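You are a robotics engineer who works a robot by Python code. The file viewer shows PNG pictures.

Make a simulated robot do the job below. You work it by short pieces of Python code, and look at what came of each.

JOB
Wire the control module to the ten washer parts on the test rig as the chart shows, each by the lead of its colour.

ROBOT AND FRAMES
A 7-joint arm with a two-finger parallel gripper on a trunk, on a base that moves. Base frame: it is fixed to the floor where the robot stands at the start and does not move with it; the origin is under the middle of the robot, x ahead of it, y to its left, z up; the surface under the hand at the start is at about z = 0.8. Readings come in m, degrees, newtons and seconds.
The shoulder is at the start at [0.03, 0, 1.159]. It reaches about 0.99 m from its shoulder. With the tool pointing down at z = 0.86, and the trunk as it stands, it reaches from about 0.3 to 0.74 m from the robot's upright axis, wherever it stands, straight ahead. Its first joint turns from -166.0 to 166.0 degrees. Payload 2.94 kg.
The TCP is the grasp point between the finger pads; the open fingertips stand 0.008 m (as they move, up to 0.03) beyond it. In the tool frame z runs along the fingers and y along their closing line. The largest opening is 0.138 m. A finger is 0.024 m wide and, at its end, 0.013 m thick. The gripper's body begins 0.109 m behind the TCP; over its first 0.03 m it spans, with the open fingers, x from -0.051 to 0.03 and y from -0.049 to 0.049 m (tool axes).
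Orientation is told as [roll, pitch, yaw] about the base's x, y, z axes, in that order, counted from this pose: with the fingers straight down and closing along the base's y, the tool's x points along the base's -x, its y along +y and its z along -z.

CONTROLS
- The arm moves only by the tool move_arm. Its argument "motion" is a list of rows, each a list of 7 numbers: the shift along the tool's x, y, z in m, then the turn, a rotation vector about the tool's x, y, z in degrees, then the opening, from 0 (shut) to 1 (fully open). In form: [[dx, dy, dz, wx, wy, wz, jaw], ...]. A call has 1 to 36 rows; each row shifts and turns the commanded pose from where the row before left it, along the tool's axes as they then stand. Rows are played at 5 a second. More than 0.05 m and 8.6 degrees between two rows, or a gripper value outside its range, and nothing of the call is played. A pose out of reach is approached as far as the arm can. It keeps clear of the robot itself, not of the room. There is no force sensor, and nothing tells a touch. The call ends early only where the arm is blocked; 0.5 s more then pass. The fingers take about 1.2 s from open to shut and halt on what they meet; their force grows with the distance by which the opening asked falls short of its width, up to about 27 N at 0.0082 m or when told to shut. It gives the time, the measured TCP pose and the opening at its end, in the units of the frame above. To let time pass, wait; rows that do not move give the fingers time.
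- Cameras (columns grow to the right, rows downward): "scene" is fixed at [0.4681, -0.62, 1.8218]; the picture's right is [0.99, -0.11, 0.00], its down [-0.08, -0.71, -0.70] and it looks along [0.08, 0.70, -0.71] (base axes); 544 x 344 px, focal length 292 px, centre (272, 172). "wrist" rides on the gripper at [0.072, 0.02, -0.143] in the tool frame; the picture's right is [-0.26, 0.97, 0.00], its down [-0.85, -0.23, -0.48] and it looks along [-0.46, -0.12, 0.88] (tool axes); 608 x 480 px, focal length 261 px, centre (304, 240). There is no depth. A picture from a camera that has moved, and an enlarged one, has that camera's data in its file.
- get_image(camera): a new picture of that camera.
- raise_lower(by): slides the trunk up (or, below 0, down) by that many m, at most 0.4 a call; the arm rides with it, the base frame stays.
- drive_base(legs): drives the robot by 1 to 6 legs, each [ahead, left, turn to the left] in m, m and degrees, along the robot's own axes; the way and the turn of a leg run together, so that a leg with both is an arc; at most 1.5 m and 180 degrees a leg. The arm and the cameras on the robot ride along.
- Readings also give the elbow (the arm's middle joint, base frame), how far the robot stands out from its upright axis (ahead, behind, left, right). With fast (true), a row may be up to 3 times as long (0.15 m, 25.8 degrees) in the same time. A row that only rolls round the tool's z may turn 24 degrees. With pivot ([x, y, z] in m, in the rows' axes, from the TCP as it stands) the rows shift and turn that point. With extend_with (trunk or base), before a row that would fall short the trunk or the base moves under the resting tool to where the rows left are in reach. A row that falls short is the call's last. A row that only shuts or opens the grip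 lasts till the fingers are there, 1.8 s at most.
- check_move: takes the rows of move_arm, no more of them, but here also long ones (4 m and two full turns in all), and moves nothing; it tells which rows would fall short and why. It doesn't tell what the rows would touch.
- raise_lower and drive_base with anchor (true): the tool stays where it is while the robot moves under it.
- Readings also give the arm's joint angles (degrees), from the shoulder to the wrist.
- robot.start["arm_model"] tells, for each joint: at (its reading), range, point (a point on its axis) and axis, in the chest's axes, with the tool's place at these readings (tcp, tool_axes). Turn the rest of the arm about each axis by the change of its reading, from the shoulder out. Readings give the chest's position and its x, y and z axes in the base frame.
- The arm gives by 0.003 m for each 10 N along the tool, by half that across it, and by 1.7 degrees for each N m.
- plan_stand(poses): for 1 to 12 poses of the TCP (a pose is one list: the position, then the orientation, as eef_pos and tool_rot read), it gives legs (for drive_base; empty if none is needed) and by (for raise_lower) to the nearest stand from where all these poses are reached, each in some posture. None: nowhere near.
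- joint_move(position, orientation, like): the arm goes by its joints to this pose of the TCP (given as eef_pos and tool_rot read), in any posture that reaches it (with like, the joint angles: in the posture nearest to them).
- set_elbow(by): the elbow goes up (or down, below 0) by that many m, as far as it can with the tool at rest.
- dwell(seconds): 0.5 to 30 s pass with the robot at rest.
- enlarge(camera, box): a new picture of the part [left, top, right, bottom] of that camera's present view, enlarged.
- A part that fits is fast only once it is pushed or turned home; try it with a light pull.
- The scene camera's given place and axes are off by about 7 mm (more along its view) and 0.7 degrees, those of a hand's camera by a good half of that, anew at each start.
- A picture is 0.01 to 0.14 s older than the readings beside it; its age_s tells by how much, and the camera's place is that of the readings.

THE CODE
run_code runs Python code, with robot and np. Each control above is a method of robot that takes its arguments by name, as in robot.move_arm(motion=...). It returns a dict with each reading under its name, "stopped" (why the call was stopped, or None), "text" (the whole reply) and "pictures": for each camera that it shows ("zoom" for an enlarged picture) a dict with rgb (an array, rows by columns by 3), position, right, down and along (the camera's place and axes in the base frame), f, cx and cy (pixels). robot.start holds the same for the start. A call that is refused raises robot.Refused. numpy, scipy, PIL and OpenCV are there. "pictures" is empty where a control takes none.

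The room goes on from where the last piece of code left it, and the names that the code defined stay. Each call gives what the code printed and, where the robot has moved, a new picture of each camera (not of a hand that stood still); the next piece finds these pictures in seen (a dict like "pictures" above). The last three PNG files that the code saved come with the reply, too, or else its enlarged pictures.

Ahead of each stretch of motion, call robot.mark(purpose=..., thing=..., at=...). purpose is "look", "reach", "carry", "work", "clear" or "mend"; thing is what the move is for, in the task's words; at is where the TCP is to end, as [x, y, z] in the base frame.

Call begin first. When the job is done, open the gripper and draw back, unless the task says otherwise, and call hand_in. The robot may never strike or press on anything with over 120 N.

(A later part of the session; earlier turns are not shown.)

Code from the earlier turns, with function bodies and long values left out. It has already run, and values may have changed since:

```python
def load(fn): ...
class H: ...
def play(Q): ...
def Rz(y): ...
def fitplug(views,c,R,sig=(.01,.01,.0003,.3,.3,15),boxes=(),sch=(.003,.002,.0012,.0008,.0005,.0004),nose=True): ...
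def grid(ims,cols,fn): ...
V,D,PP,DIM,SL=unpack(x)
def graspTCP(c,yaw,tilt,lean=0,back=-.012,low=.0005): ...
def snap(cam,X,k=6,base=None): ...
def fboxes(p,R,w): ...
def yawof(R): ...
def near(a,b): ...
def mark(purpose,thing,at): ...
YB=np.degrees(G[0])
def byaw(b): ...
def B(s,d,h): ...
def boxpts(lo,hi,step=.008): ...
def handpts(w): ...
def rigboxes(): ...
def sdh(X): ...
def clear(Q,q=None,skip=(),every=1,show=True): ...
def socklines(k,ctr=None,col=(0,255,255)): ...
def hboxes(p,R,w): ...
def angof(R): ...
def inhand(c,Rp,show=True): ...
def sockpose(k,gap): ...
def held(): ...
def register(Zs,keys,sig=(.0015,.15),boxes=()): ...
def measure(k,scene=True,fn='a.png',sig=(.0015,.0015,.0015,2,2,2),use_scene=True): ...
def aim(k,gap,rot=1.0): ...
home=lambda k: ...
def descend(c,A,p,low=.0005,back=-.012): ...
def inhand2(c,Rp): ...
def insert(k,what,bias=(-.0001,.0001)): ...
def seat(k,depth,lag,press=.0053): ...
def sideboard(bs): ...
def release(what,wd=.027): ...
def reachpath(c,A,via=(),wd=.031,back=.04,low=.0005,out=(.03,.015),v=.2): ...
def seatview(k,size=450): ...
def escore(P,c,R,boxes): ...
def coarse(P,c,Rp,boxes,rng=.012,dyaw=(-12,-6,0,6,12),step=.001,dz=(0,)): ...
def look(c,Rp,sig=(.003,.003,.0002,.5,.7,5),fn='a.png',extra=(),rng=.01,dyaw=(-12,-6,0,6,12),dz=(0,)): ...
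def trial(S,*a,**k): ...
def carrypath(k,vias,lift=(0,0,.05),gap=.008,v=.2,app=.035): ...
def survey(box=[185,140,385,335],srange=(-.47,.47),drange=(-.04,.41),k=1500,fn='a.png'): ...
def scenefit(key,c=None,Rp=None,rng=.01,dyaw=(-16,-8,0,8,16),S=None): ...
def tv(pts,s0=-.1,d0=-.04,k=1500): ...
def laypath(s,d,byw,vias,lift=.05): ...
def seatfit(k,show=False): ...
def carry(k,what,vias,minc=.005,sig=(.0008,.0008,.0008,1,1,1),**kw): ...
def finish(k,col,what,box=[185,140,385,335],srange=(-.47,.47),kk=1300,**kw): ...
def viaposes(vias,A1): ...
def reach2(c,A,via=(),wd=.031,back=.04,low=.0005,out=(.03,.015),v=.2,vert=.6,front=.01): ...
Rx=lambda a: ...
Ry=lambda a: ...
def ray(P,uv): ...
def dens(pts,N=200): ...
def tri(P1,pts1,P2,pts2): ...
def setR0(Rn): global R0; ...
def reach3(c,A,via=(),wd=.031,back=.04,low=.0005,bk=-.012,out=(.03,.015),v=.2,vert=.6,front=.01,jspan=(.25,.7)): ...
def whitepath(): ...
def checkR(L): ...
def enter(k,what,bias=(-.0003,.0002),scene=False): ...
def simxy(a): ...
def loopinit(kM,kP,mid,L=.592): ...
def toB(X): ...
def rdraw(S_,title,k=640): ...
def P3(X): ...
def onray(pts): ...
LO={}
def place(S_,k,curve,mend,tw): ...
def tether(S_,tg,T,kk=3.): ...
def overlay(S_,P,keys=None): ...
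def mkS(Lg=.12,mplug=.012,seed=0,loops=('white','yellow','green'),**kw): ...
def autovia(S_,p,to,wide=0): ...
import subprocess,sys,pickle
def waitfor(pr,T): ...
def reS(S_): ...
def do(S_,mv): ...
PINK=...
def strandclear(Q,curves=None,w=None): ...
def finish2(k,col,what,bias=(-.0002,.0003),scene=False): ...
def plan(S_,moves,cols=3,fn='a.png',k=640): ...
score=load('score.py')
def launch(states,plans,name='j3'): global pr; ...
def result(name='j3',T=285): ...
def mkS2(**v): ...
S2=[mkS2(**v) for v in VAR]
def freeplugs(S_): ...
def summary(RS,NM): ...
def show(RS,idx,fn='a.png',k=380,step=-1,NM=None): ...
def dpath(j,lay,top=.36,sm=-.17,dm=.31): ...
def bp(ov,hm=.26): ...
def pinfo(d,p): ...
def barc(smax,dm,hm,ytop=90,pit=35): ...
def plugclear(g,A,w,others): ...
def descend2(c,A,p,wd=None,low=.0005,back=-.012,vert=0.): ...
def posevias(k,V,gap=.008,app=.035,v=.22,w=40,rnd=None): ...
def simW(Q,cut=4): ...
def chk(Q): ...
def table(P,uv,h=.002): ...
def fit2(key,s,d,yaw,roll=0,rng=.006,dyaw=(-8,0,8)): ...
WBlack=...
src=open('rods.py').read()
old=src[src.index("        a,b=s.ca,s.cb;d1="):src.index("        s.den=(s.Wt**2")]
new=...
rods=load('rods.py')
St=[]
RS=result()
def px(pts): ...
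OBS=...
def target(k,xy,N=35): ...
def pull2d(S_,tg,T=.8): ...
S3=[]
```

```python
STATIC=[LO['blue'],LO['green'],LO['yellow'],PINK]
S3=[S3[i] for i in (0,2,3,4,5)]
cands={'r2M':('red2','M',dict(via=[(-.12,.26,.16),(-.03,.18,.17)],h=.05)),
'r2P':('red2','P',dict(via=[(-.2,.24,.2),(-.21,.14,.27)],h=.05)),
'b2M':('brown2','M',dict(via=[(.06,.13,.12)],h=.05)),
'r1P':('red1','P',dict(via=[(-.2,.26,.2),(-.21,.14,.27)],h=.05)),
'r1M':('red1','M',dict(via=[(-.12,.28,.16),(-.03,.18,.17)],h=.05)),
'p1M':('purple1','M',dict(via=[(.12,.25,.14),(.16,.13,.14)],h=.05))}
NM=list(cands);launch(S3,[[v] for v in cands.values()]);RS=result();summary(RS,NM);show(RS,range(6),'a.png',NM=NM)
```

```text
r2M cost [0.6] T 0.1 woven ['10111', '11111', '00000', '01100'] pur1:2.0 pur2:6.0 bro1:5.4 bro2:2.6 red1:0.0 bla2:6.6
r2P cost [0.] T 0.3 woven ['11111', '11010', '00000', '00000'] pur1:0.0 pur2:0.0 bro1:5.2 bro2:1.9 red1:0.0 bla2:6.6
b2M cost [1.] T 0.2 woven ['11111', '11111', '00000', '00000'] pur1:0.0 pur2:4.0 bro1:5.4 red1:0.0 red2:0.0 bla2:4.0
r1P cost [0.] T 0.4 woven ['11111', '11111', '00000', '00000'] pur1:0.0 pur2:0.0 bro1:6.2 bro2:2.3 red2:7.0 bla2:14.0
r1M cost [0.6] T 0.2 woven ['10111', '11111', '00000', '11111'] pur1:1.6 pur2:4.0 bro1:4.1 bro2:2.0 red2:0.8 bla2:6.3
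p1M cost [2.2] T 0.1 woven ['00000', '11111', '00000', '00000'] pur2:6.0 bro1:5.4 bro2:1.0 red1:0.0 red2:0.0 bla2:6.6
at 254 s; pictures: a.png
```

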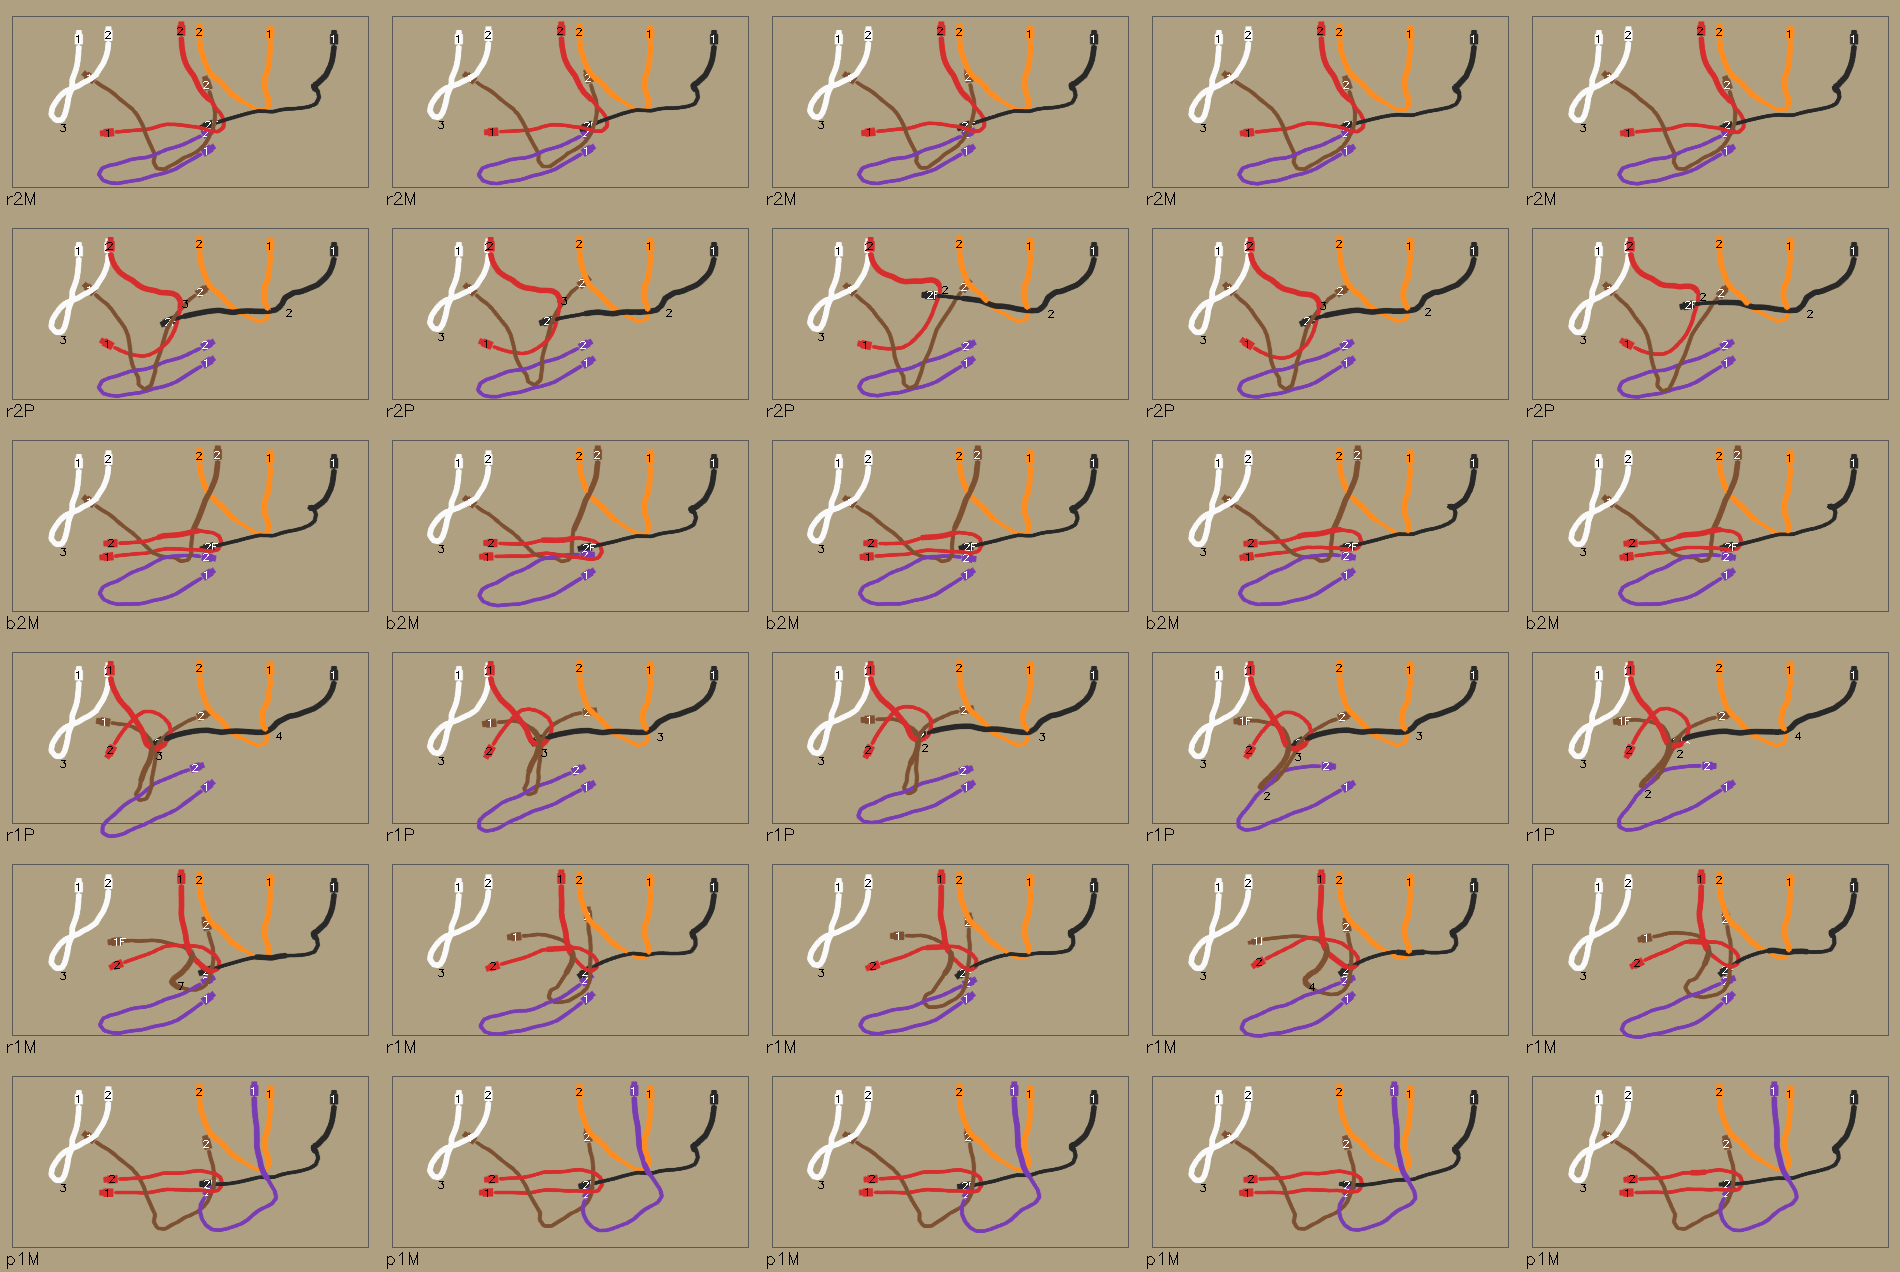

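```python
src=open('rods.py').read()
src=src.replace("def drag(s,k,j,W,speed=.15):","def drag(s,k,j,W,speed=.15,roll=0):").replace("RR=Rot.from_euler('z',P[:,3:],degrees=True).as_matrix();mx=0","e0=(X[1]-X[0])/np.linalg.norm(X[1]-X[0]);RR=(Rot.from_euler('z',P[:,3:],degrees=True)*Rot.from_rotvec(np.radians(roll)*np.clip(u*2-.5,0,1)[:,None]*e0)).as_matrix();mx=0")
open('rods.py','w').write(src);rods=load('rods.py')
open('score.py','a').write('''
def act(S,m,static):
    "one step of a plan; gives the grip's cost and the largest pull"
    if m[0]=='dblack':
        j=28;o=S.keys.index('black')*S.n;x=S.x[o+j:o+j+2].mean(0);s,d=x[0],-x[1];c=strandcost(S,'black',j,static)
        y,_,r=Rot.from_matrix(S.pose('black2')[1]).as_euler('ZYX',degrees=True);r=np.round(r/180)*180-r;tu=(170-y+180)%360-180
        return c,S.drag('black',j,[(s+.02,d,.05,0),(s+.1,d+.02,.08,tu/2),(m[1][0]-.02,m[1][1],.04,tu),(m[1][0],m[1][1],.006,tu)],speed=.18,roll=np.clip(r,-50,50))
    if m[0]=='dapex':
        j=min(range(14,20),key=lambda j:strandcost(S,'brown',j,static)+.05*abs(j-16.6));o=S.keys.index('brown')*S.n;x=S.x[o+j];c=strandcost(S,'brown',j,static)
        a=S.x[o+17]-(S.x[o+10]+S.x[o+24])/2;tu=-np.degrees(np.arctan2(a[1],a[0]))-5
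        return c,S.drag('brown',j,[(x[0],-x[1]-.01,.12,0),(x[0]+.02,.3,m[1][0],tu*.3),(max(.08,x[0]+.06),.32,m[1][0],tu),(.17,.33,.28,tu),(.38,.35,.08,tu),(.43,.35,.003,tu)],speed=.2)
    if m[0]=='dleg':
        j=min(range(7,13),key=lambda j:strandcost(S,'brown',j,static)+.05*abs(j-9));o=S.keys.index('brown')*S.n;x=S.x[o+j];c=strandcost(S,'brown',j,static);s,d=x[0],-x[1];ds,dd,tu=m[1]
        return c,S.drag('brown',j,[(s+ds*.2,d+dd*.2,.04,0),(s+ds*.85,d+dd*.85,.04,tu),(s+ds,d+dd,.004,tu)],speed=.15)
    p,to=m[:2];x,R=S.pose(p);s,d=x[0],-x[1];k=p[:-1];c=pickcost(S,p,to,static)+sockcost(S,p,to,static)
    st,ht=((MS[k]-5.5)*.048,.1045) if to=='M' else ((PS[k]-5.5)*.084,.2245)
    if len(m)>2 and m[2]=='hi': via=[(s+(st-s)*.2,max(d,.24),.3),(st+(s-st)*.2,.2,.36),(st,.13,ht+.08)]
    elif len(m)>2 and m[2]=='wide': via=[(s+.06,max(d,.28),.12),(max(s,st)+.2,.28,.25),(st+.04,.14,ht+.06)]
    else: via=[((s+st)/2,max(.2 if s<-.05 else .13,d*.85),max(.14,ht*.85)),(st,.13,ht+.04)]
    return c,S.move(p,to,via=via,h=.05,speed=.25)
def cost0(S,m,static): return pickcost(S,m[0],m[1],static)+sockcost(S,m[0],m[1],static)
''')
open('search2.py','w').write('''
import sys,pickle,copy,time,os
os.environ['OMP_NUM_THREADS']='1';os.environ['OPENBLAS_NUM_THREADS']='1'
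import numpy as np,rods,score,multiprocessing as mp
job=pickle.load(open(sys.argv[1],'rb'));static=job['static']
def mk(d): S=rods.Sim.__new__(rods.Sim);S.__dict__.update(copy.deepcopy(d));return S
def opts(done):
    o=[]
    for k in job['leads']:
        us=[m for m in done if m[0][:-1]==k]
        o+=[(k+e,to) for e in '12' for to in 'MP' if all(m[0]!=k+e and m[1]!=to for m in us)]
    return o
def future(Ss,done):
    c=0;o=opts(done)
    for k in job['leads']:
        for p in {m[0] for m in o if m[0][:-1]==k}: c+=np.mean([min(5,score.pickcost(S,p,'P',static)) for S in Ss])
        if any(m[0][:-1]==k and m[1]=='M' for m in o): c+=2*np.mean([score.sockcost(S,[m[0] for m in o if m[0][:-1]==k][0],'M',static) for S in Ss])
    return c
def work(a):
    (g,done,ds,cs),m=a;Ss=[mk(d) for d in ds];r=np.array([score.act(S,m,static) for S in Ss]);c=r[:,0].mean()
    g=g+c+np.clip(r[:,1]-.8,0,4).mean()+(.8 if m[0][0]=='d' else 0)+(.25 if len(m)>2 else 0);done=done+[m]
    return g+.55*future(Ss,done),g,done,[S.__dict__ for S in Ss],cs+[round(float(c),1)]
def nm(m): return ''.join(str(u).replace(' ','') for u in m)
if __name__=='__main__':
    beam=[(0.,0.,list(job['done']),job['states'],[])];pool=mp.Pool(2);log=open(sys.argv[1]+'.log','w');n0=len(job['done'])
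    while opts(beam[0][2]):
        for rep in range(2 if len(beam)==1 else 1):
            ta=[]
            for b in (beam[:job['dw']] if rep==0 else sorted(new,key=lambda c:c[0])[:4]):
                names=[m[0] for m in b[2]]
                if 'black2' not in names and 'dblack' not in names: ta+=[(b[1:],('dblack',(.3,.33)))]
                if 'brown1' not in names and 'dapex' not in names and 'dleg' not in names:
                    if 'brown2' not in names: ta+=[(b[1:],('dapex',(.38,)))]
                    ta+=[(b[1:],('dleg',v)) for v in ((.0,.13,-25),(.09,.11,0),(.17,.07,30))]
            new=pool.map(work,ta,1);beam=beam+new
        cand=[]
        for b in beam:
            Ss=[mk(d) for d in b[3]];nM=sum(x[1]=='M' for x in b[2])
            o=sorted((np.mean([score.cost0(S,m,static) for S in Ss]),m) for m in opts(b[2]) if m[1]=='M' or m[0][:-1]=='red' or nM>=job['nM'])
            for c,m in o:
                if c<max(2.7,o[0][0]+.5): cand+=[(b[0]+.5*c+(.6 if v else 0),(b[1:],m+v)) for v in ((),('hi',),('wide',))]
        cand.sort(key=lambda c:c[0]);new=pool.map(work,[c[1] for c in cand[:job['maxc']]],1)
        new.sort(key=lambda c:c[0]);beam=[];seen={}
        for c in new:
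            key=frozenset(m[:2] if m[0][0]!='d' else m[0] for m in c[2]);seen[key]=seen.get(key,0)+1
            if seen[key]<=2 and len(beam)<job['width']: beam.append(c);print('%.1f %.1f'%c[:2],' '.join(nm(m) for m in c[2][n0:]),c[4],file=log)
        print(file=log,flush=True);pickle.dump(beam,open(sys.argv[1]+'.out','wb'))
    print('END',file=log,flush=True)
''')
score=load('score.py')
def slim(S_,drop=('white',)):
    "the same state without some leads"
    T_=reS(S_);N=T_.n;keep=[i for i,k in enumerate(T_.keys) if k not in drop];I=np.concatenate([np.arange(i*N,(i+1)*N) for i in keep]);E=I[:-1]
    pad=lambda a,v:np.concatenate([a,np.full((1,)+a.shape[1:],v,a.dtype)])
    for a in ('x','v','m','w','rad'): setattr(T_,a,getattr(T_,a)[I])
    for a in ('ok','l0','tens','om','Iw','free','sr'): setattr(T_,a,pad(getattr(T_,a),0)[E])
    T_.u=np.vstack([T_.u,[[0,0,1.]]])[E];T_.kb=np.vstack([[[0.]],T_.kb,[[0.]]])[I][1:-1];T_.Qb=np.concatenate([[np.eye(3)],T_.Qb,[np.eye(3)]])[I][1:-1]
    T_.keys=[T_.keys[i] for i in keep];T_.seg=np.nonzero(T_.ok)[0];T_.pe=np.array([o*N+j for o in range(len(keep)) for j in (0,N-2)]);T_.tau0=None;T_.t=0;T_.run(.05);return T_
STATIC=[LO['blue'],LO['green'],LO['yellow'],LO['white'],PINK]
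S4=[slim(S_) for S_ in S3]
pickle.dump(dict(states=[S4[i].__dict__ for i in (0,1,3)],static=STATIC,leads=('red','brown','purple','black'),done=[('black1','P')],maxc=70,width=12,dw=7,nM=3),open('j4','wb'))
pr=subprocess.Popen([sys.executable,'search2.py','j4'],stdout=open('j4.err','w'),stderr=subprocess.STDOUT)
waitfor(pr,280); print(pr.poll(), open('j4.err').read(), open('j4.log').read()[-2500:])
```

```text
None  6.3 0.2 red2Phi [0.0]
6.5 0.0 red2P [0.0]
6.6 1.3 dapex(0.38,) purple1Mhi [0.0, 0.2]
7.2 1.8 dapex(0.38,) dblack(0.3,0.33) purple1M [0.0, 0.0, 0.2]
7.4 2.1 dapex(0.38,) dblack(0.3,0.33) purple1Mhi [0.0, 0.0, 0.2]
8.0 3.8 dapex(0.38,) dblack(0.3,0.33) purple2M [0.0, 0.0, 2.2]
8.1 4.1 dapex(0.38,) dblack(0.3,0.33) purple2Mhi [0.0, 0.0, 2.2]
8.1 1.0 dapex(0.38,) purple1M [0.0, 0.2]
8.3 2.9 dleg(0.0,0.13,-25) red2Pwide [0.5, 1.3]
8.4 0.8 red2Mhi [0.6]
8.8 0.9 brown2M [0.9]
8.8 2.6 dleg(0.0,0.13,-25) red2P [0.5, 1.3]


at 254 s; pictures: none, as the robot has not moved
```

```python
waitfor(pr,290);print(pr.poll())
```

```text
None
at 254 s; pictures: none, as the robot has not moved
```

```python
waitfor(pr,290);print(pr.poll())
```

```text
None
at 254 s; pictures: none, as the robot has not moved
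```

```python
waitfor(pr,290);print(pr.poll())
```

```text
0
at 254 s; pictures: none, as the robot has not moved
```

```python
waitfor(pr,290); print(pr.poll(), open('j4.err').read(), open('j4.log').read()[-4500:])
```

```text
0  de [0.0, 0.0, 0.2, 0.0, 0.6]
4.1 2.6 red2Phi dapex(0.38,) purple1Mhi red1Mhi brown2Mhi [0.0, 0.0, 0.2, 0.6, 0.0]
4.2 2.4 red2Phi dapex(0.38,) purple1Mwide red1M black2M [0.0, 0.0, 0.2, 0.6, 0.3]
4.5 2.7 red2Phi dapex(0.38,) purple1Mwide red1M black2Mhi [0.0, 0.0, 0.2, 0.6, 0.3]
4.7 2.6 red2Phi dapex(0.38,) purple2M red1M brown2M [0.0, 0.0, 0.9, 0.6, 0.0]
4.9 3.1 red2Phi dapex(0.38,) purple2Mhi red1Mwide brown2M [0.0, 0.0, 0.9, 0.6, 0.0]
5.3 3.5 red2Phi dapex(0.38,) purple1Mwide red1M brown1M [0.0, 0.0, 0.2, 0.6, 1.3]
5.7 3.7 red2Phi dapex(0.38,) purple1Mwide red1M brown1Mwide [0.0, 0.0, 0.2, 0.6, 1.3]
5.7 3.1 red2Phi dapex(0.38,) purple2M brown1Mwide red1Mwide [0.0, 0.0, 0.9, 0.0, 0.6]
6.0 3.1 red2Phi dapex(0.38,) purple2M brown1Mwide red1Mhi [0.0, 0.0, 0.9, 0.0, 0.6]
6.1 4.2 red2Phi dapex(0.38,) purple2M red1M dblack(0.3,0.33) brown2M [0.0, 0.0, 0.9, 0.6, 0.8, 0.0]
6.2 4.4 dapex(0.38,) purple1Mhi red1M brown2M purple2P [0.0, 0.2, 1.1, 0.0, 2.0]

3.4 2.4 red2Phi dapex(0.38,) purple1Mwide red1M black2M purple2P [0.0, 0.0, 0.2, 0.6, 0.3, 0.0]
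3.7 2.7 red2Phi dapex(0.38,) purple1Mwide red1M black2Mhi purple2P [0.0, 0.0, 0.2, 0.6, 0.3, 0.0]
4.3 2.6 red2Phi dapex(0.38,) purple2M red1M brown2M brown1P [0.0, 0.0, 0.9, 0.6, 0.0, 0.0]
4.4 4.4 red2Phi dapex(0.38,) purple1Mwide red1M black2M brown2M [0.0, 0.0, 0.2, 0.6, 0.3, 2.0]
4.5 2.6 red2Phi dapex(0.38,) purple1Mhi brown2Mwide red1Mwide purple2P [0.0, 0.0, 0.2, 0.0, 0.6, 0.0]
4.5 2.8 red2Phi dapex(0.38,) purple2M red1M brown2M brown1Phi [0.0, 0.0, 0.9, 0.6, 0.0, 0.0]
4.7 4.7 red2Phi dapex(0.38,) purple1Mwide red1M black2Mhi brown2M [0.0, 0.0, 0.2, 0.6, 0.3, 2.0]
4.7 4.3 red2Phi dapex(0.38,) purple1Mwide red1M brown1M black2Mhi [0.0, 0.0, 0.2, 0.6, 1.3, 0.6]
4.7 2.9 red2Phi dapex(0.38,) purple1Mhi brown2Mwide red1Mwide purple2Phi [0.0, 0.0, 0.2, 0.0, 0.6, 0.0]
5.1 4.3 red2Phi dapex(0.38,) purple1Mwide red1M brown1M black2Mwide [0.0, 0.0, 0.2, 0.6, 1.3, 0.6]
5.1 4.1 red2Phi dapex(0.38,) purple2M red1M brown2M purple1P [0.0, 0.0, 0.9, 0.6, 0.0, 1.5]
5.1 4.2 red2Phi dapex(0.38,) purple2M red1M dblack(0.3,0.33) brown2M brown1P [0.0, 0.0, 0.9, 0.6, 0.8, 0.0, 0.0]

3.3 3.3 red2Phi dapex(0.38,) purple1Mwide red1M black2M purple2P brown2M [0.0, 0.0, 0.2, 0.6, 0.3, 0.0, 0.9]
3.3 3.1 red2Phi dapex(0.38,) purple1Mwide red1M black2M purple2P brown1P [0.0, 0.0, 0.2, 0.6, 0.3, 0.0, 0.7]
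3.6 3.6 red2Phi dapex(0.38,) purple1Mwide red1M black2Mhi purple2P brown2M [0.0, 0.0, 0.2, 0.6, 0.3, 0.0, 0.9]
3.6 3.6 red2Phi dapex(0.38,) purple1Mwide red1M black2M purple2P brown1Mhi [0.0, 0.0, 0.2, 0.6, 0.3, 0.0, 0.9]
3.6 3.3 red2Phi dapex(0.38,) purple1Mwide red1M black2Mhi purple2P brown1P [0.0, 0.0, 0.2, 0.6, 0.3, 0.0, 0.7]
3.8 3.8 red2Phi dapex(0.38,) purple1Mwide red1M black2Mhi purple2P brown1Mhi [0.0, 0.0, 0.2, 0.6, 0.3, 0.0, 0.9]
4.5 3.3 red2Phi dapex(0.38,) purple1Mwide red1M black2M purple2P brown2Phi [0.0, 0.0, 0.2, 0.6, 0.3, 0.0, 0.7]
4.5 3.3 red2Phi dapex(0.38,) purple1Mwide red1M black2M purple2P brown2Pwide [0.0, 0.0, 0.2, 0.6, 0.3, 0.0, 0.7]
4.8 2.6 red2Phi dapex(0.38,) purple1Mhi brown2Mwide red1Mwide purple2P brown1P [0.0, 0.0, 0.2, 0.0, 0.6, 0.0, 0.0]
4.9 4.4 red2Phi dapex(0.38,) purple2M red1M brown2M brown1P dblack(0.3,0.33) black2M [0.0, 0.0, 0.9, 0.6, 0.0, 0.0, 1.0, 0.0]
5.1 3.8 red2Phi dapex(0.38,) purple2M red1M brown2M brown1P purple1Phi [0.0, 0.0, 0.9, 0.6, 0.0, 0.0, 1.0]
5.1 3.6 red2Phi dapex(0.38,) purple2M red1M brown2M brown1P purple1P [0.0, 0.0, 0.9, 0.6, 0.0, 0.0, 1.0]

3.3 3.3 red2Phi dapex(0.38,) purple1Mwide red1M black2M purple2P brown2M brown1P [0.0, 0.0, 0.2, 0.6, 0.3, 0.0, 0.9, 0.0]
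3.3 3.3 red2Phi dapex(0.38,) purple1Mwide red1M black2M purple2P brown1P brown2M [0.0, 0.0, 0.2, 0.6, 0.3, 0.0, 0.7, 0.2]
3.6 3.6 red2Phi dapex(0.38,) purple1Mwide red1M black2M purple2P brown1Mhi brown2P [0.0, 0.0, 0.2, 0.6, 0.3, 0.0, 0.9, 0.0]
3.8 3.8 red2Phi dapex(0.38,) purple1Mwide red1M black2Mhi purple2P brown1Mhi brown2P [0.0, 0.0, 0.2, 0.6, 0.3, 0.0, 0.9, 0.0]
5.4 5.4 red2Phi dapex(0.38,) purple2M red1M brown2M brown1P dblack(0.3,0.33) black2M purple1P [0.0, 0.0, 0.9, 0.6, 0.0, 0.0, 1.0, 0.0, 1.0]
5.5 5.5 red2Phi dapex(0.38,) purple2M red1M brown2M brown1P purple1Phi black2M [0.0, 0.0, 0.9, 0.6, 0.0, 0.0, 1.0, 1.7]
5.6 5.6 red2Phi dapex(0.38,) purple2M red1M brown2M brown1P dblack(0.3,0.33) black2M purple1Phi [0.0, 0.0, 0.9, 0.6, 0.0, 0.0, 1.0, 0.0, 1.0]
5.7 5.7 red2Phi dapex(0.38,) purple2M red1M brown2M brown1P purple1P black2M [0.0, 0.0, 0.9, 0.6, 0.0, 0.0, 1.0, 2.1]

END

at 254 s; pictures: none, as the robot has not moved
```

```python
def runplan(states,pl,k=380):
    rowsI=[[] for _ in pl];out=[]
    for S_ in states:
        S_=reS(S_);o=[]
        for i,m in enumerate(pl):
            c_,T=score.act(S_,m,STATIC);rowsI[i].append(rdraw(S_,''.join(map(str,m))+' c%.1f T%.1f'%(c_,T),k=k));o.append(reS(S_))
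        out.append(o)
    return rowsI,out
pl=[('red2','P','hi'),('dapex',(.38,)),('purple1','M','wide'),('red1','M'),('black2','M'),('purple2','P'),('brown2','M'),('brown1','P')]
rI,out=runplan(S4,pl);grid(sum(rI[:4],[]),5,'a.png');grid(sum(rI[4:],[]),5,'b.png')
```

```text
at 254 s; pictures: a.png, b.png
```

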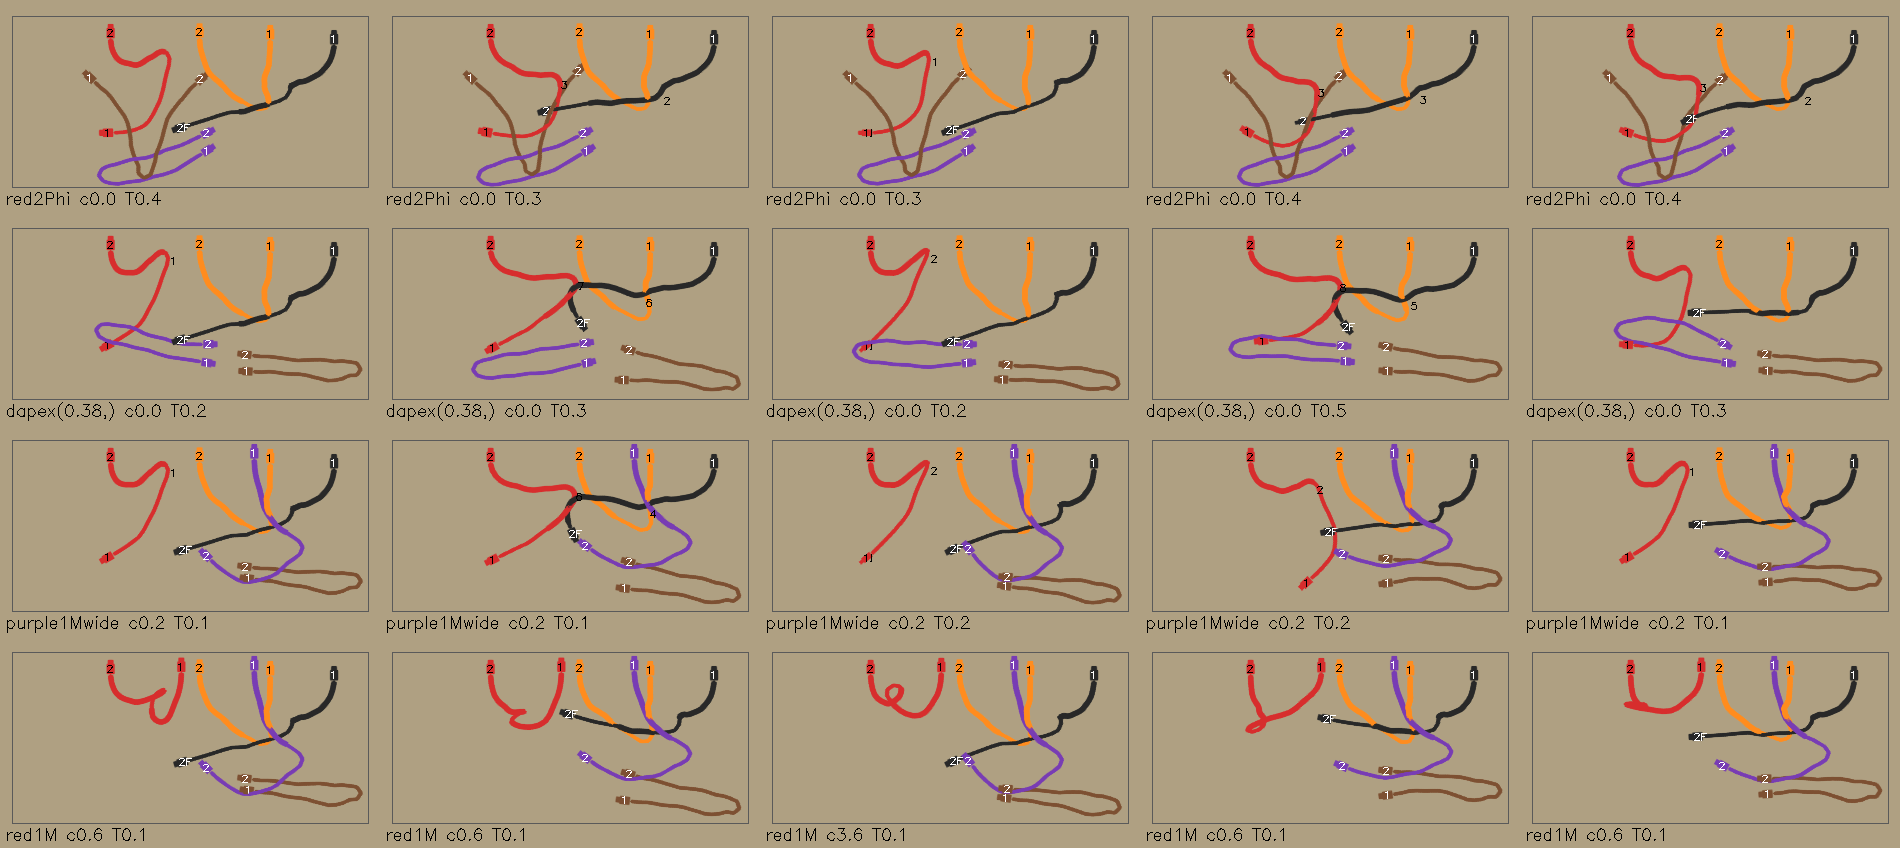

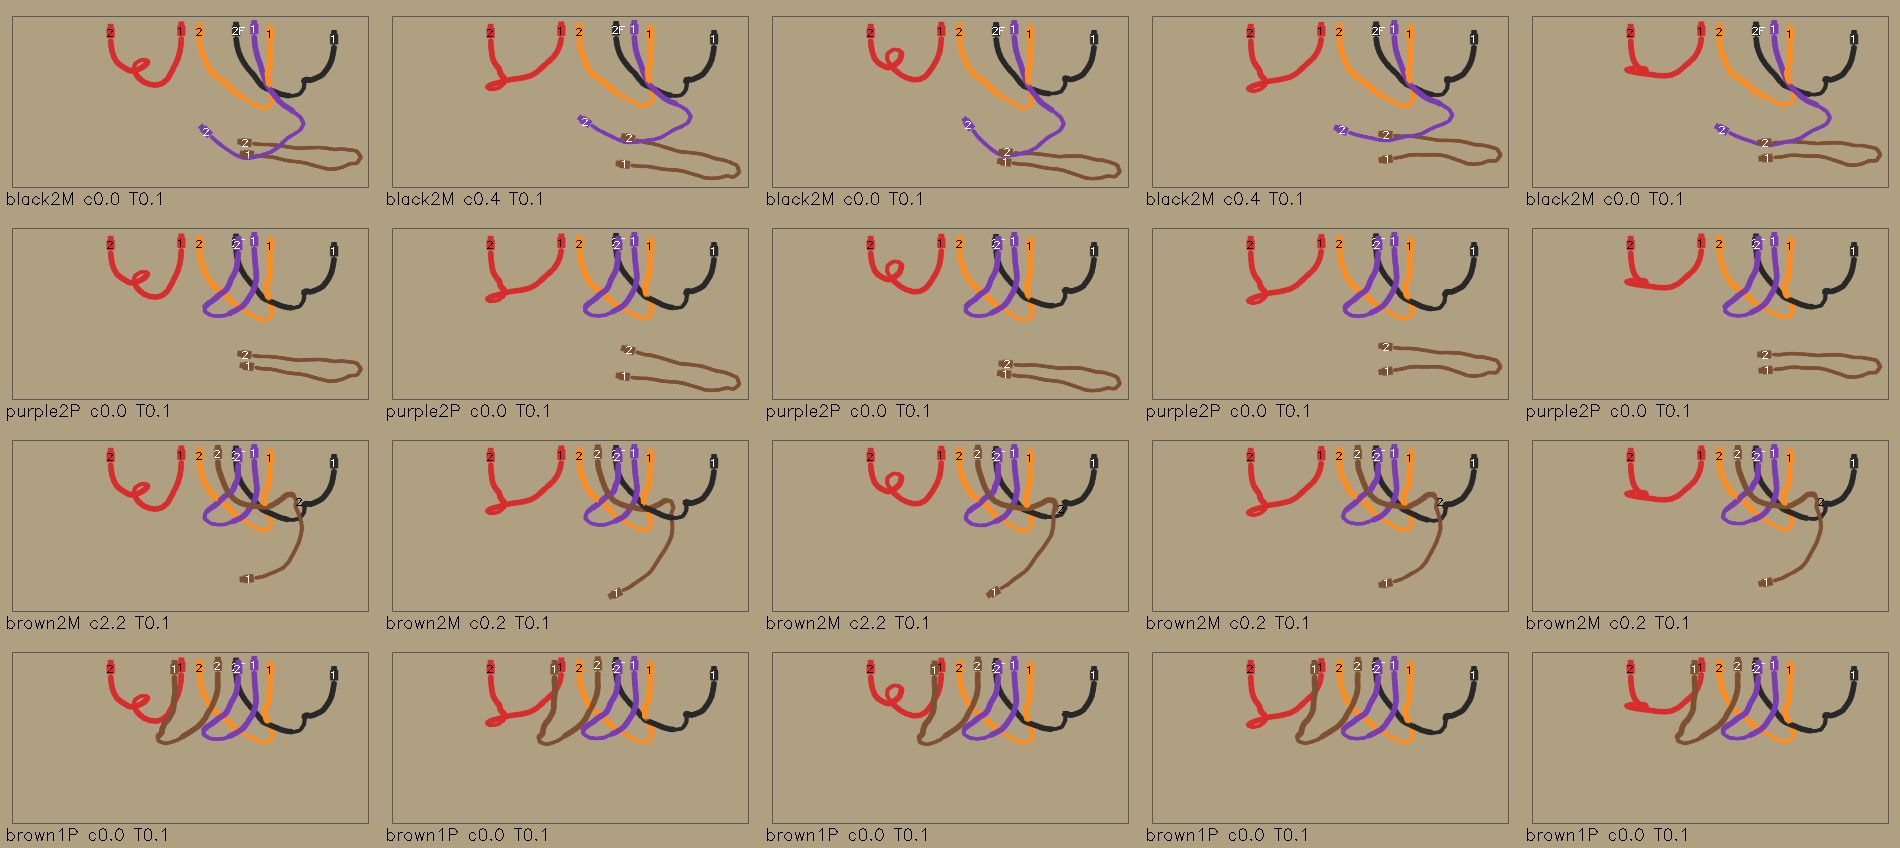

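```python
src=open('rods.py').read().replace("F[:,2]-=s.m*9.81;","F[:,2]-=(s.m if s.gm is None else s.gm)*9.81;").replace("    drive=None\n","    drive=None;gm=None\n",1);open('rods.py','w').write(src);rods=load('rods.py')
LO['pink']=PINK
def addloops(S_,loops=('blue','green','yellow','white')):
    T_=reS(S_);Lg=(T_.k0*.02/(.02*9.81))**(1/3);U=rods.Sim({k:LO[k] for k in loops},Lg=Lg,mplug=T_.mg/9.81);N=T_.n
    for k in loops:
        for p in (k+'1',k+'2'): U.w[U.idx(p)]=0;U.free[U.edg(p)]=0
    gm=np.r_[T_.m if T_.gm is None else T_.gm,U.m*0]
    for a in ('x','v','m','w','rad'): setattr(T_,a,np.concatenate([getattr(T_,a),getattr(U,a)]))
    for a in ('ok','l0','tens','om','Iw','free','sr'): x=getattr(T_,a);setattr(T_,a,np.concatenate([x,np.zeros(1,x.dtype),getattr(U,a)]))
    T_.u=np.vstack([T_.u,[[0,0,1.]],U.u]);T_.kb=np.vstack([T_.kb,[[0.]],[[0.]],U.kb]);T_.Qb=np.concatenate([T_.Qb,[np.eye(3)]*2,U.Qb]);T_.gm=gm
    T_.keys=T_.keys+list(loops);T_.seg=np.nonzero(T_.ok)[0];T_.pe=np.array([o*N+j for o in range(len(T_.keys)) for j in (0,N-2)]);T_.tau0=None;T_.t=0;T_.run(.3);return T_
S5=[addloops(S_) for S_ in S4];STATIC=[PINK]
RA={'hi':[(-.205,.233,.05,183,0,0),(-.205,.24,.3,150,0,0),(-.21,.2,.36,110,0,0),(-.21,.12,.29,90,0,0)],
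'hi45':[(-.205,.233,.05,183,0,0),(-.19,.24,.3,150,0,0),(-.17,.21,.46,110,0,0),(-.21,.12,.3,90,0,0)],
'right':[(-.205,.233,.05,183,0,0),(-.1,.24,.28,150,0,0),(-.03,.2,.44,115,0,0),(-.19,.13,.32,90,0,0)],
'right2':[(-.205,.233,.05,183,0,0),(-.05,.24,.28,150,0,0),(.08,.2,.44,115,0,0),(-.17,.13,.34,90,0,0)],
'lo':[(-.205,.233,.05,183,0,0),(-.205,.235,.2,140,0,0),(-.21,.13,.27,90,0,0)],
'front':[(-.205,.233,.05,183,0,0),(-.2,.3,.28,150,0,0),(-.2,.28,.42,110,0,0),(-.21,.12,.3,90,0,0)]}
NM=list(RA);launch(S5,[[('red2','P',v)] for v in RA.values()]);RS=result();summary(RS,NM);show(RS,range(6),'a.png',NM=NM)
```

```text
hi cost [0.4] T 0.4 woven ['11111', '10010', '00000', '00000'] pur1:0.0 pur2:1.6 bro1:4.6 bro2:0.9 red1:0.6 bla2:3.5
hi45 cost [0.4] T 0.4 woven ['11111', '11100', '00000', '00000'] pur1:0.0 pur2:1.6 bro1:4.4 bro2:1.7 red1:0.9 bla2:4.3
right cost [0.4] T 0.4 woven ['11111', '01000', '00000', '10011'] pur1:0.0 pur2:0.4 bro1:4.6 bro2:2.2 red1:1.2 bla2:9.7
right2 cost [0.4] T 0.4 woven ['11111', '01000', '00000', '10011'] pur1:0.0 pur2:1.2 bro1:4.8 bro2:3.0 red1:1.3 bla2:8.6
lo cost [0.4] T 0.3 woven ['11111', '11110', '00000', '00000'] pur1:0.0 pur2:0.0 bro1:4.6 bro2:1.3 red1:0.0 bla2:6.0
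front cost [0.4] T 0.3 woven ['11111', '00000', '00000', '00000'] pur1:2.0 pur2:2.0 bro1:4.4 bro2:0.8 red1:1.5 bla2:3.5
at 254 s; pictures: a.png
```

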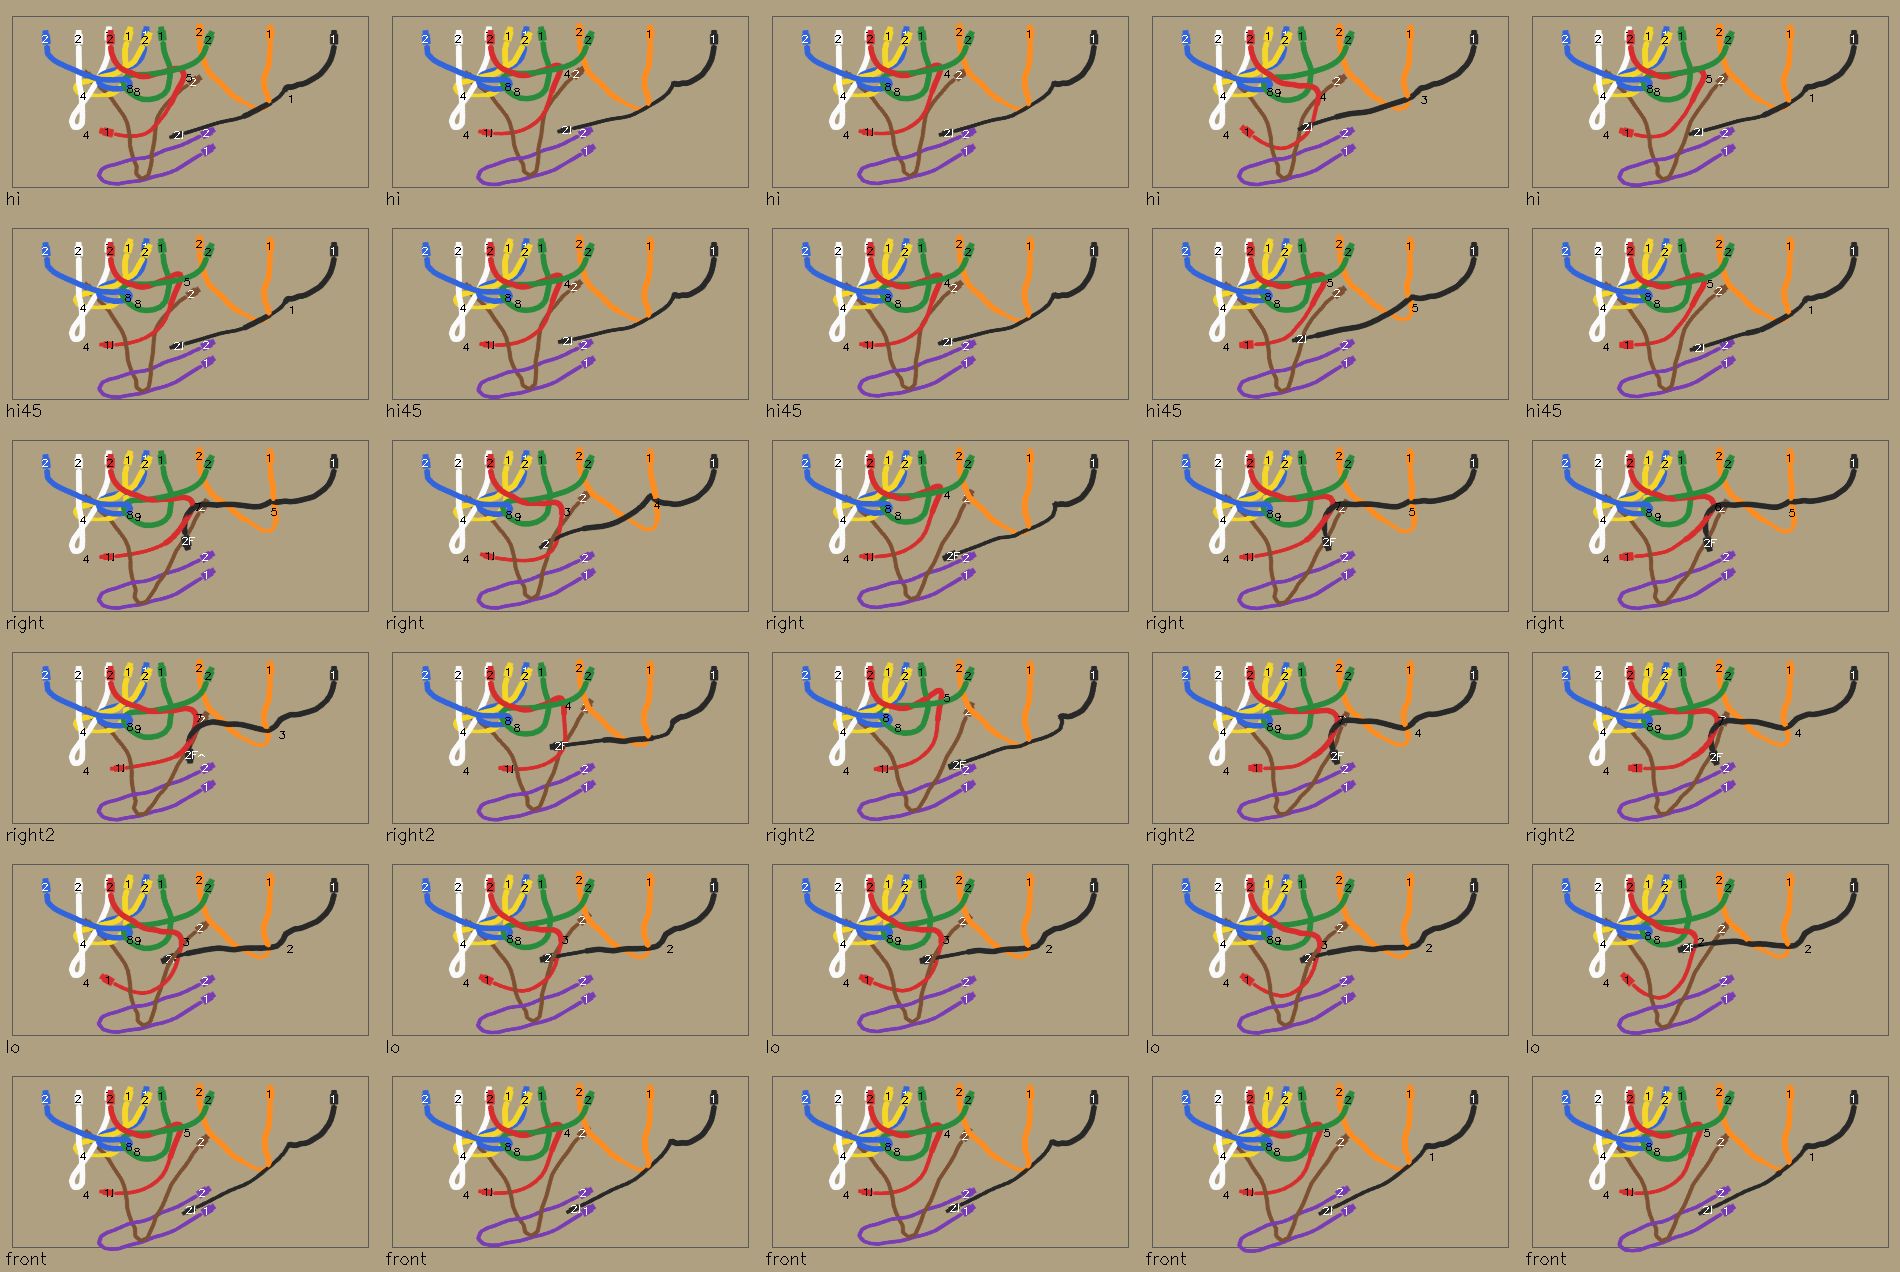

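```python
_=scenefit('red2',dyaw=(-4,0,4),rng=.006);_=scenefit('red1',dyaw=(-4,0,4),rng=.006)
c,Rp=PP['red2'];TR_=28;A=(near(yawof(Rp),90),TR_,0)
Q,g=reach3(c,A,via=[(B(-.11,.24,.17),(100,25,0))],out=None,v=.22,vert=.5,front=0,wd=.03)
best,qs=clear(Q);print(qs[::2,:7].round().astype(int).tolist(),strandclear(Q),strandclear([(g,A,.024/.138)]))
mark('reach','red lead plug',g);play(Q)
c,Rp,f=look(c,Rp,rng=.005,dyaw=(-4,0,4))
c2,R2=PP['red1'];c2,R2,inl=fitplug([snap('wrist',c2)],c2,R2,sig=(.002,.002,.0002,.5,.5,3));print(inl,(Rp.T@(c2-c)*1e3).round(1),yawof(R2)-yawof(Rp))
A=(near(yawof(Rp),90),TR_,0);print([plugclear(graspTCP(c,*A),A,w,[(c2,R2)]) for w in (.027,.025,.0235)])
```

```text
red2 sd [-0.204  0.233] yaw 184 moved [ 0.4 -1.  -0. ] [(69, 77)]
red1 sd [-0.217  0.268] yaw 183 moved [ 0.4 -1.  -0. ] [(71, 79)]
clear: finger:122(bootP6,0) body:133(bootP4,9) table:149(cam,9) cam:185(bootP6,7) flange:145(bootP4,9) wrist:140(bootP4,9) forearm:154(bootP4,9) | n 10 q_end [ -15.   28.    3.  106.   33.   55. -119.    0.] maxerr 0.0 q7 -119.0 -79.0
[[1, 16, -4, 91, 20, 68, -79], [1, 14, 1, 98, 22, 65, -88], [-4, 14, 3, 105, 26, 63, -100], [-10, 20, 3, 106, 30, 60, -112], [-14, 27, 3, 106, 32, 56, -118]] {'yellow': '44(finger,9)', 'blue': '36(finger,9)', 'green': '21(finger,9)', 'white': '71(finger,9)', 'pink': '216(finger,0)'} {'yellow': '33(finger,0)', 'blue': '31(finger,0)', 'green': '13(finger,0)', 'white': '67(finger,0)', 'pink': '288(cam,0)'}
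t 255.9 pos [0.4287 0.2529 0.8732] ang [114.9  28.    0. ] off mm [1.3 1.5 0.5] deg [ 0.04 -0.08  0.07] open 0.0289 q [-31.5, 29.1, -18.3, 106.1, 43.3, 60.0, -126.9] chest 1.0302 
plug moved [ 1.9 -1.1 -0. ] h 6.9 [114.7   1.3  -0.4] [(66, 76)]
[(48, 76)] [14.7 33.6  0.8] -0.02515443953200247
[[np.float64(0.0)], [np.float64(0.0)], [np.float64(0.0)]]
at 256 s; pictures: scene, wrist, a.png
```

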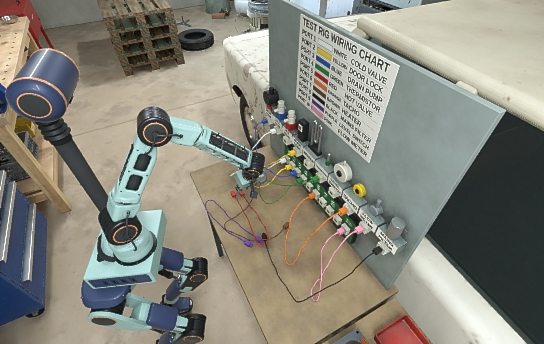

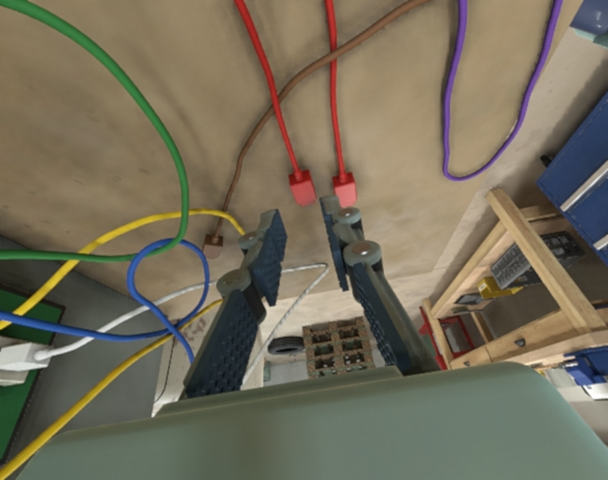

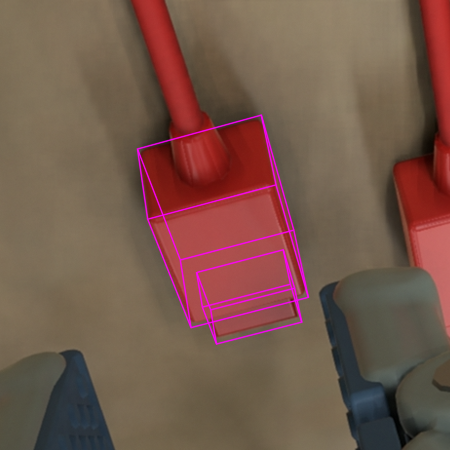

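```python
descend2(c-Rp[:,1]*.0003,A,H.lp,wd=.0235,vert=.3);inhand2(c,Rp)
VR=[(-.205,.233,.055,180,-2),(-.215,.228,.28,150,-13),(-.215,.19,.42,112,-8),(-.21,.115,.295,90,0)]
Q,p1=posevias('P3',VR,v=.22,rnd=[.02,.08,.07,.06,.025]);best,qs=clear(Q,skip=('P3',));print(qs[::2,:7].round().astype(int).tolist());print(len(Q),chk(Q),strandclear(Q))
launch(S5,[[('red2','P',simW(Q))]]);RS=result();summary(RS,['r']);show(RS,[0],'a.png');print([(pinfo(v[-1][2],'black2'),pinfo(v[-1][2],'red1')) for v in RS[0]])
```

```text
t 257.9 pos [0.4234 0.259  0.8354] ang [114.7  28.    0. ] off mm [2.6 0.5 0.7] deg [ 0.13 -0.04 -0.23] open 0.0182 q [-32.0, 32.6, -17.9, 108.0, 47.1, 55.9, -130.6] chest 1.0297 
in hand [-1.5  0.3 30.2] prior [-1.4  0.4 30.1] yaw,tilt,lean [-0.3 29.6 -0.1] [(25, 73)]
clear: finger:32(valves,19) body:48(valves,19) table:120(cam,0) cam:141(valves,19) flange:104(valves,19) wrist:120(valves,19) forearm:145(bootP4,0) | n 20 q_end [-35.  23.  -0.  82. -10.  46.  19.   0.] maxerr 0.0 q7 -122.0 20.0
[[-18, 30, -1, 108, 37, 51, -122], [-20, 21, -1, 109, 33, 54, -109], [-24, 11, -1, 105, 25, 60, -85], [-27, 6, 0, 95, 16, 69, -62], [-29, 5, 0, 85, 12, 75, -40], [-31, 6, 0, 76, 7, 79, -21], [-34, 6, 0, 77, 1, 73, -3], [-37, 9, 0, 88, -7, 56, 15], [-36, 17, 0, 90, -10, 45, 20], [-35, 22, 0, 84, -10, 46, 19]]
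20 every row is in reach {'yellow': '41(finger,0)', 'blue': '37(finger,0)', 'green': '21(finger,0)', 'white': '55(finger,19)', 'pink': '291(cam,0)'}

r cost [0.4] T 0.4 woven ['11111', '11010', '00000', '00000'] pur1:0.0 pur2:1.6 bro1:4.4 bro2:1.9 red1:0.9 bla2:1.6
[((-3, 27, -165, 92), (-22, 27, 172, -87)), ((0, 25, -166, 178), (-22, 27, 177, -87)), ((-1, 26, -169, 92), (-22, 27, 177, -87)), ((-5, 26, -169, 91), (-22, 27, -179, -2)), ((-4, 25, -169, 91), (-22, 27, -180, -2))]
at 258 s; pictures: scene, wrist, a.png
```

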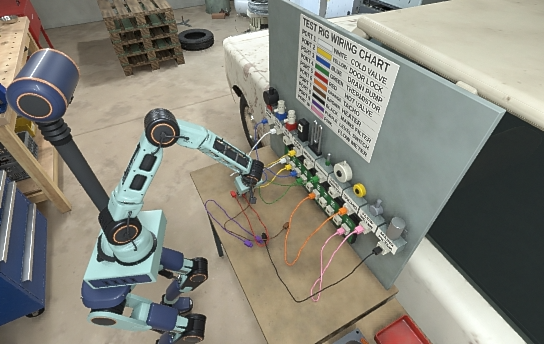

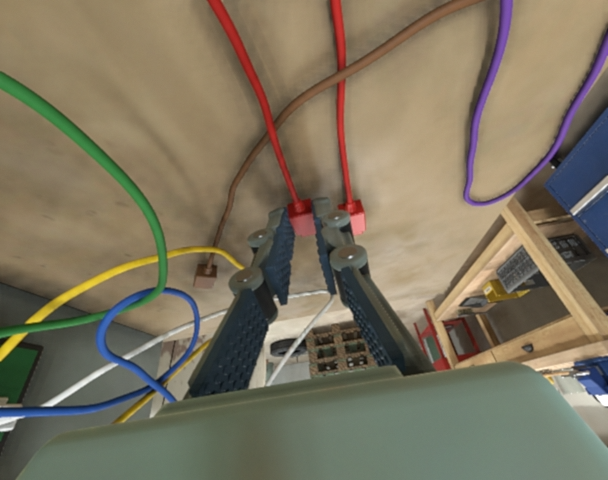

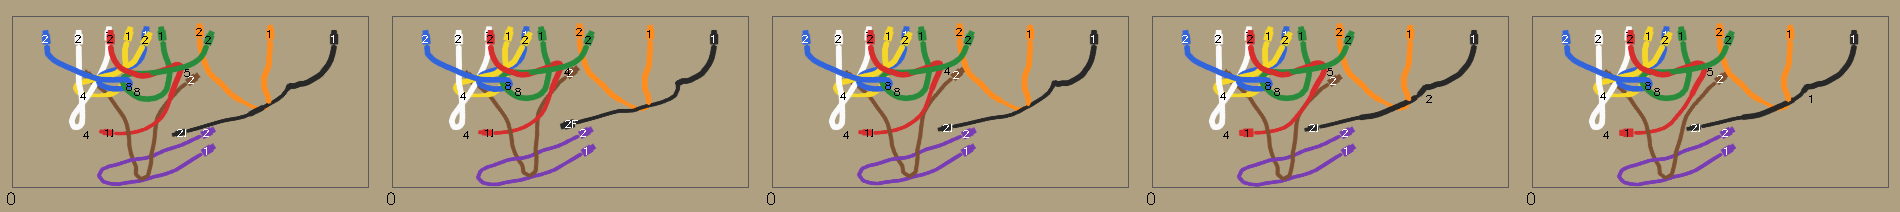

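```python
RSr=RS
mark('carry','red lead plug to HOT VALVE',p1);play(Q)
e,ea=measure('P3',sig=(.0008,.0008,.0008,1,1,1),fn='b.png')
im=survey(k=1800,srange=(-.47,.47))
```

```text
t 262.4 pos [0.5816 0.3452 1.0513] ang [20.9 29.6 -0.1] off mm [2.9 0.5 0.9] deg [-0.09 -0.11  0.29] open 0.0182 q [-53.7, 25.3, -26.7, 81.5, 7.7, 46.4, 7.1] chest 1.0299 
wrist reg [-0.92 -0.25 -0.43 -0.09 -0.02 -0.02] {'P5': 24, 'M5': 24, 'M7': 24, 'M8': 24}
scene reg [-0.15  0.02 -0.  ] {'P3': 8}
nose: right 1.42 up 0.83 gap 4.70 mm; yaw,pitch,roll [-0.6 -0.8  0. ] [(21, 74), (16, 76)] hand [-1.7 -0.1 31. ] moved [-0.2 -0.4  0.8] [ 0.4 28.9 -0.1] off [ 2.6 -1.   1.4]
at 262 s; pictures: scene, wrist, b.png, a.png
```

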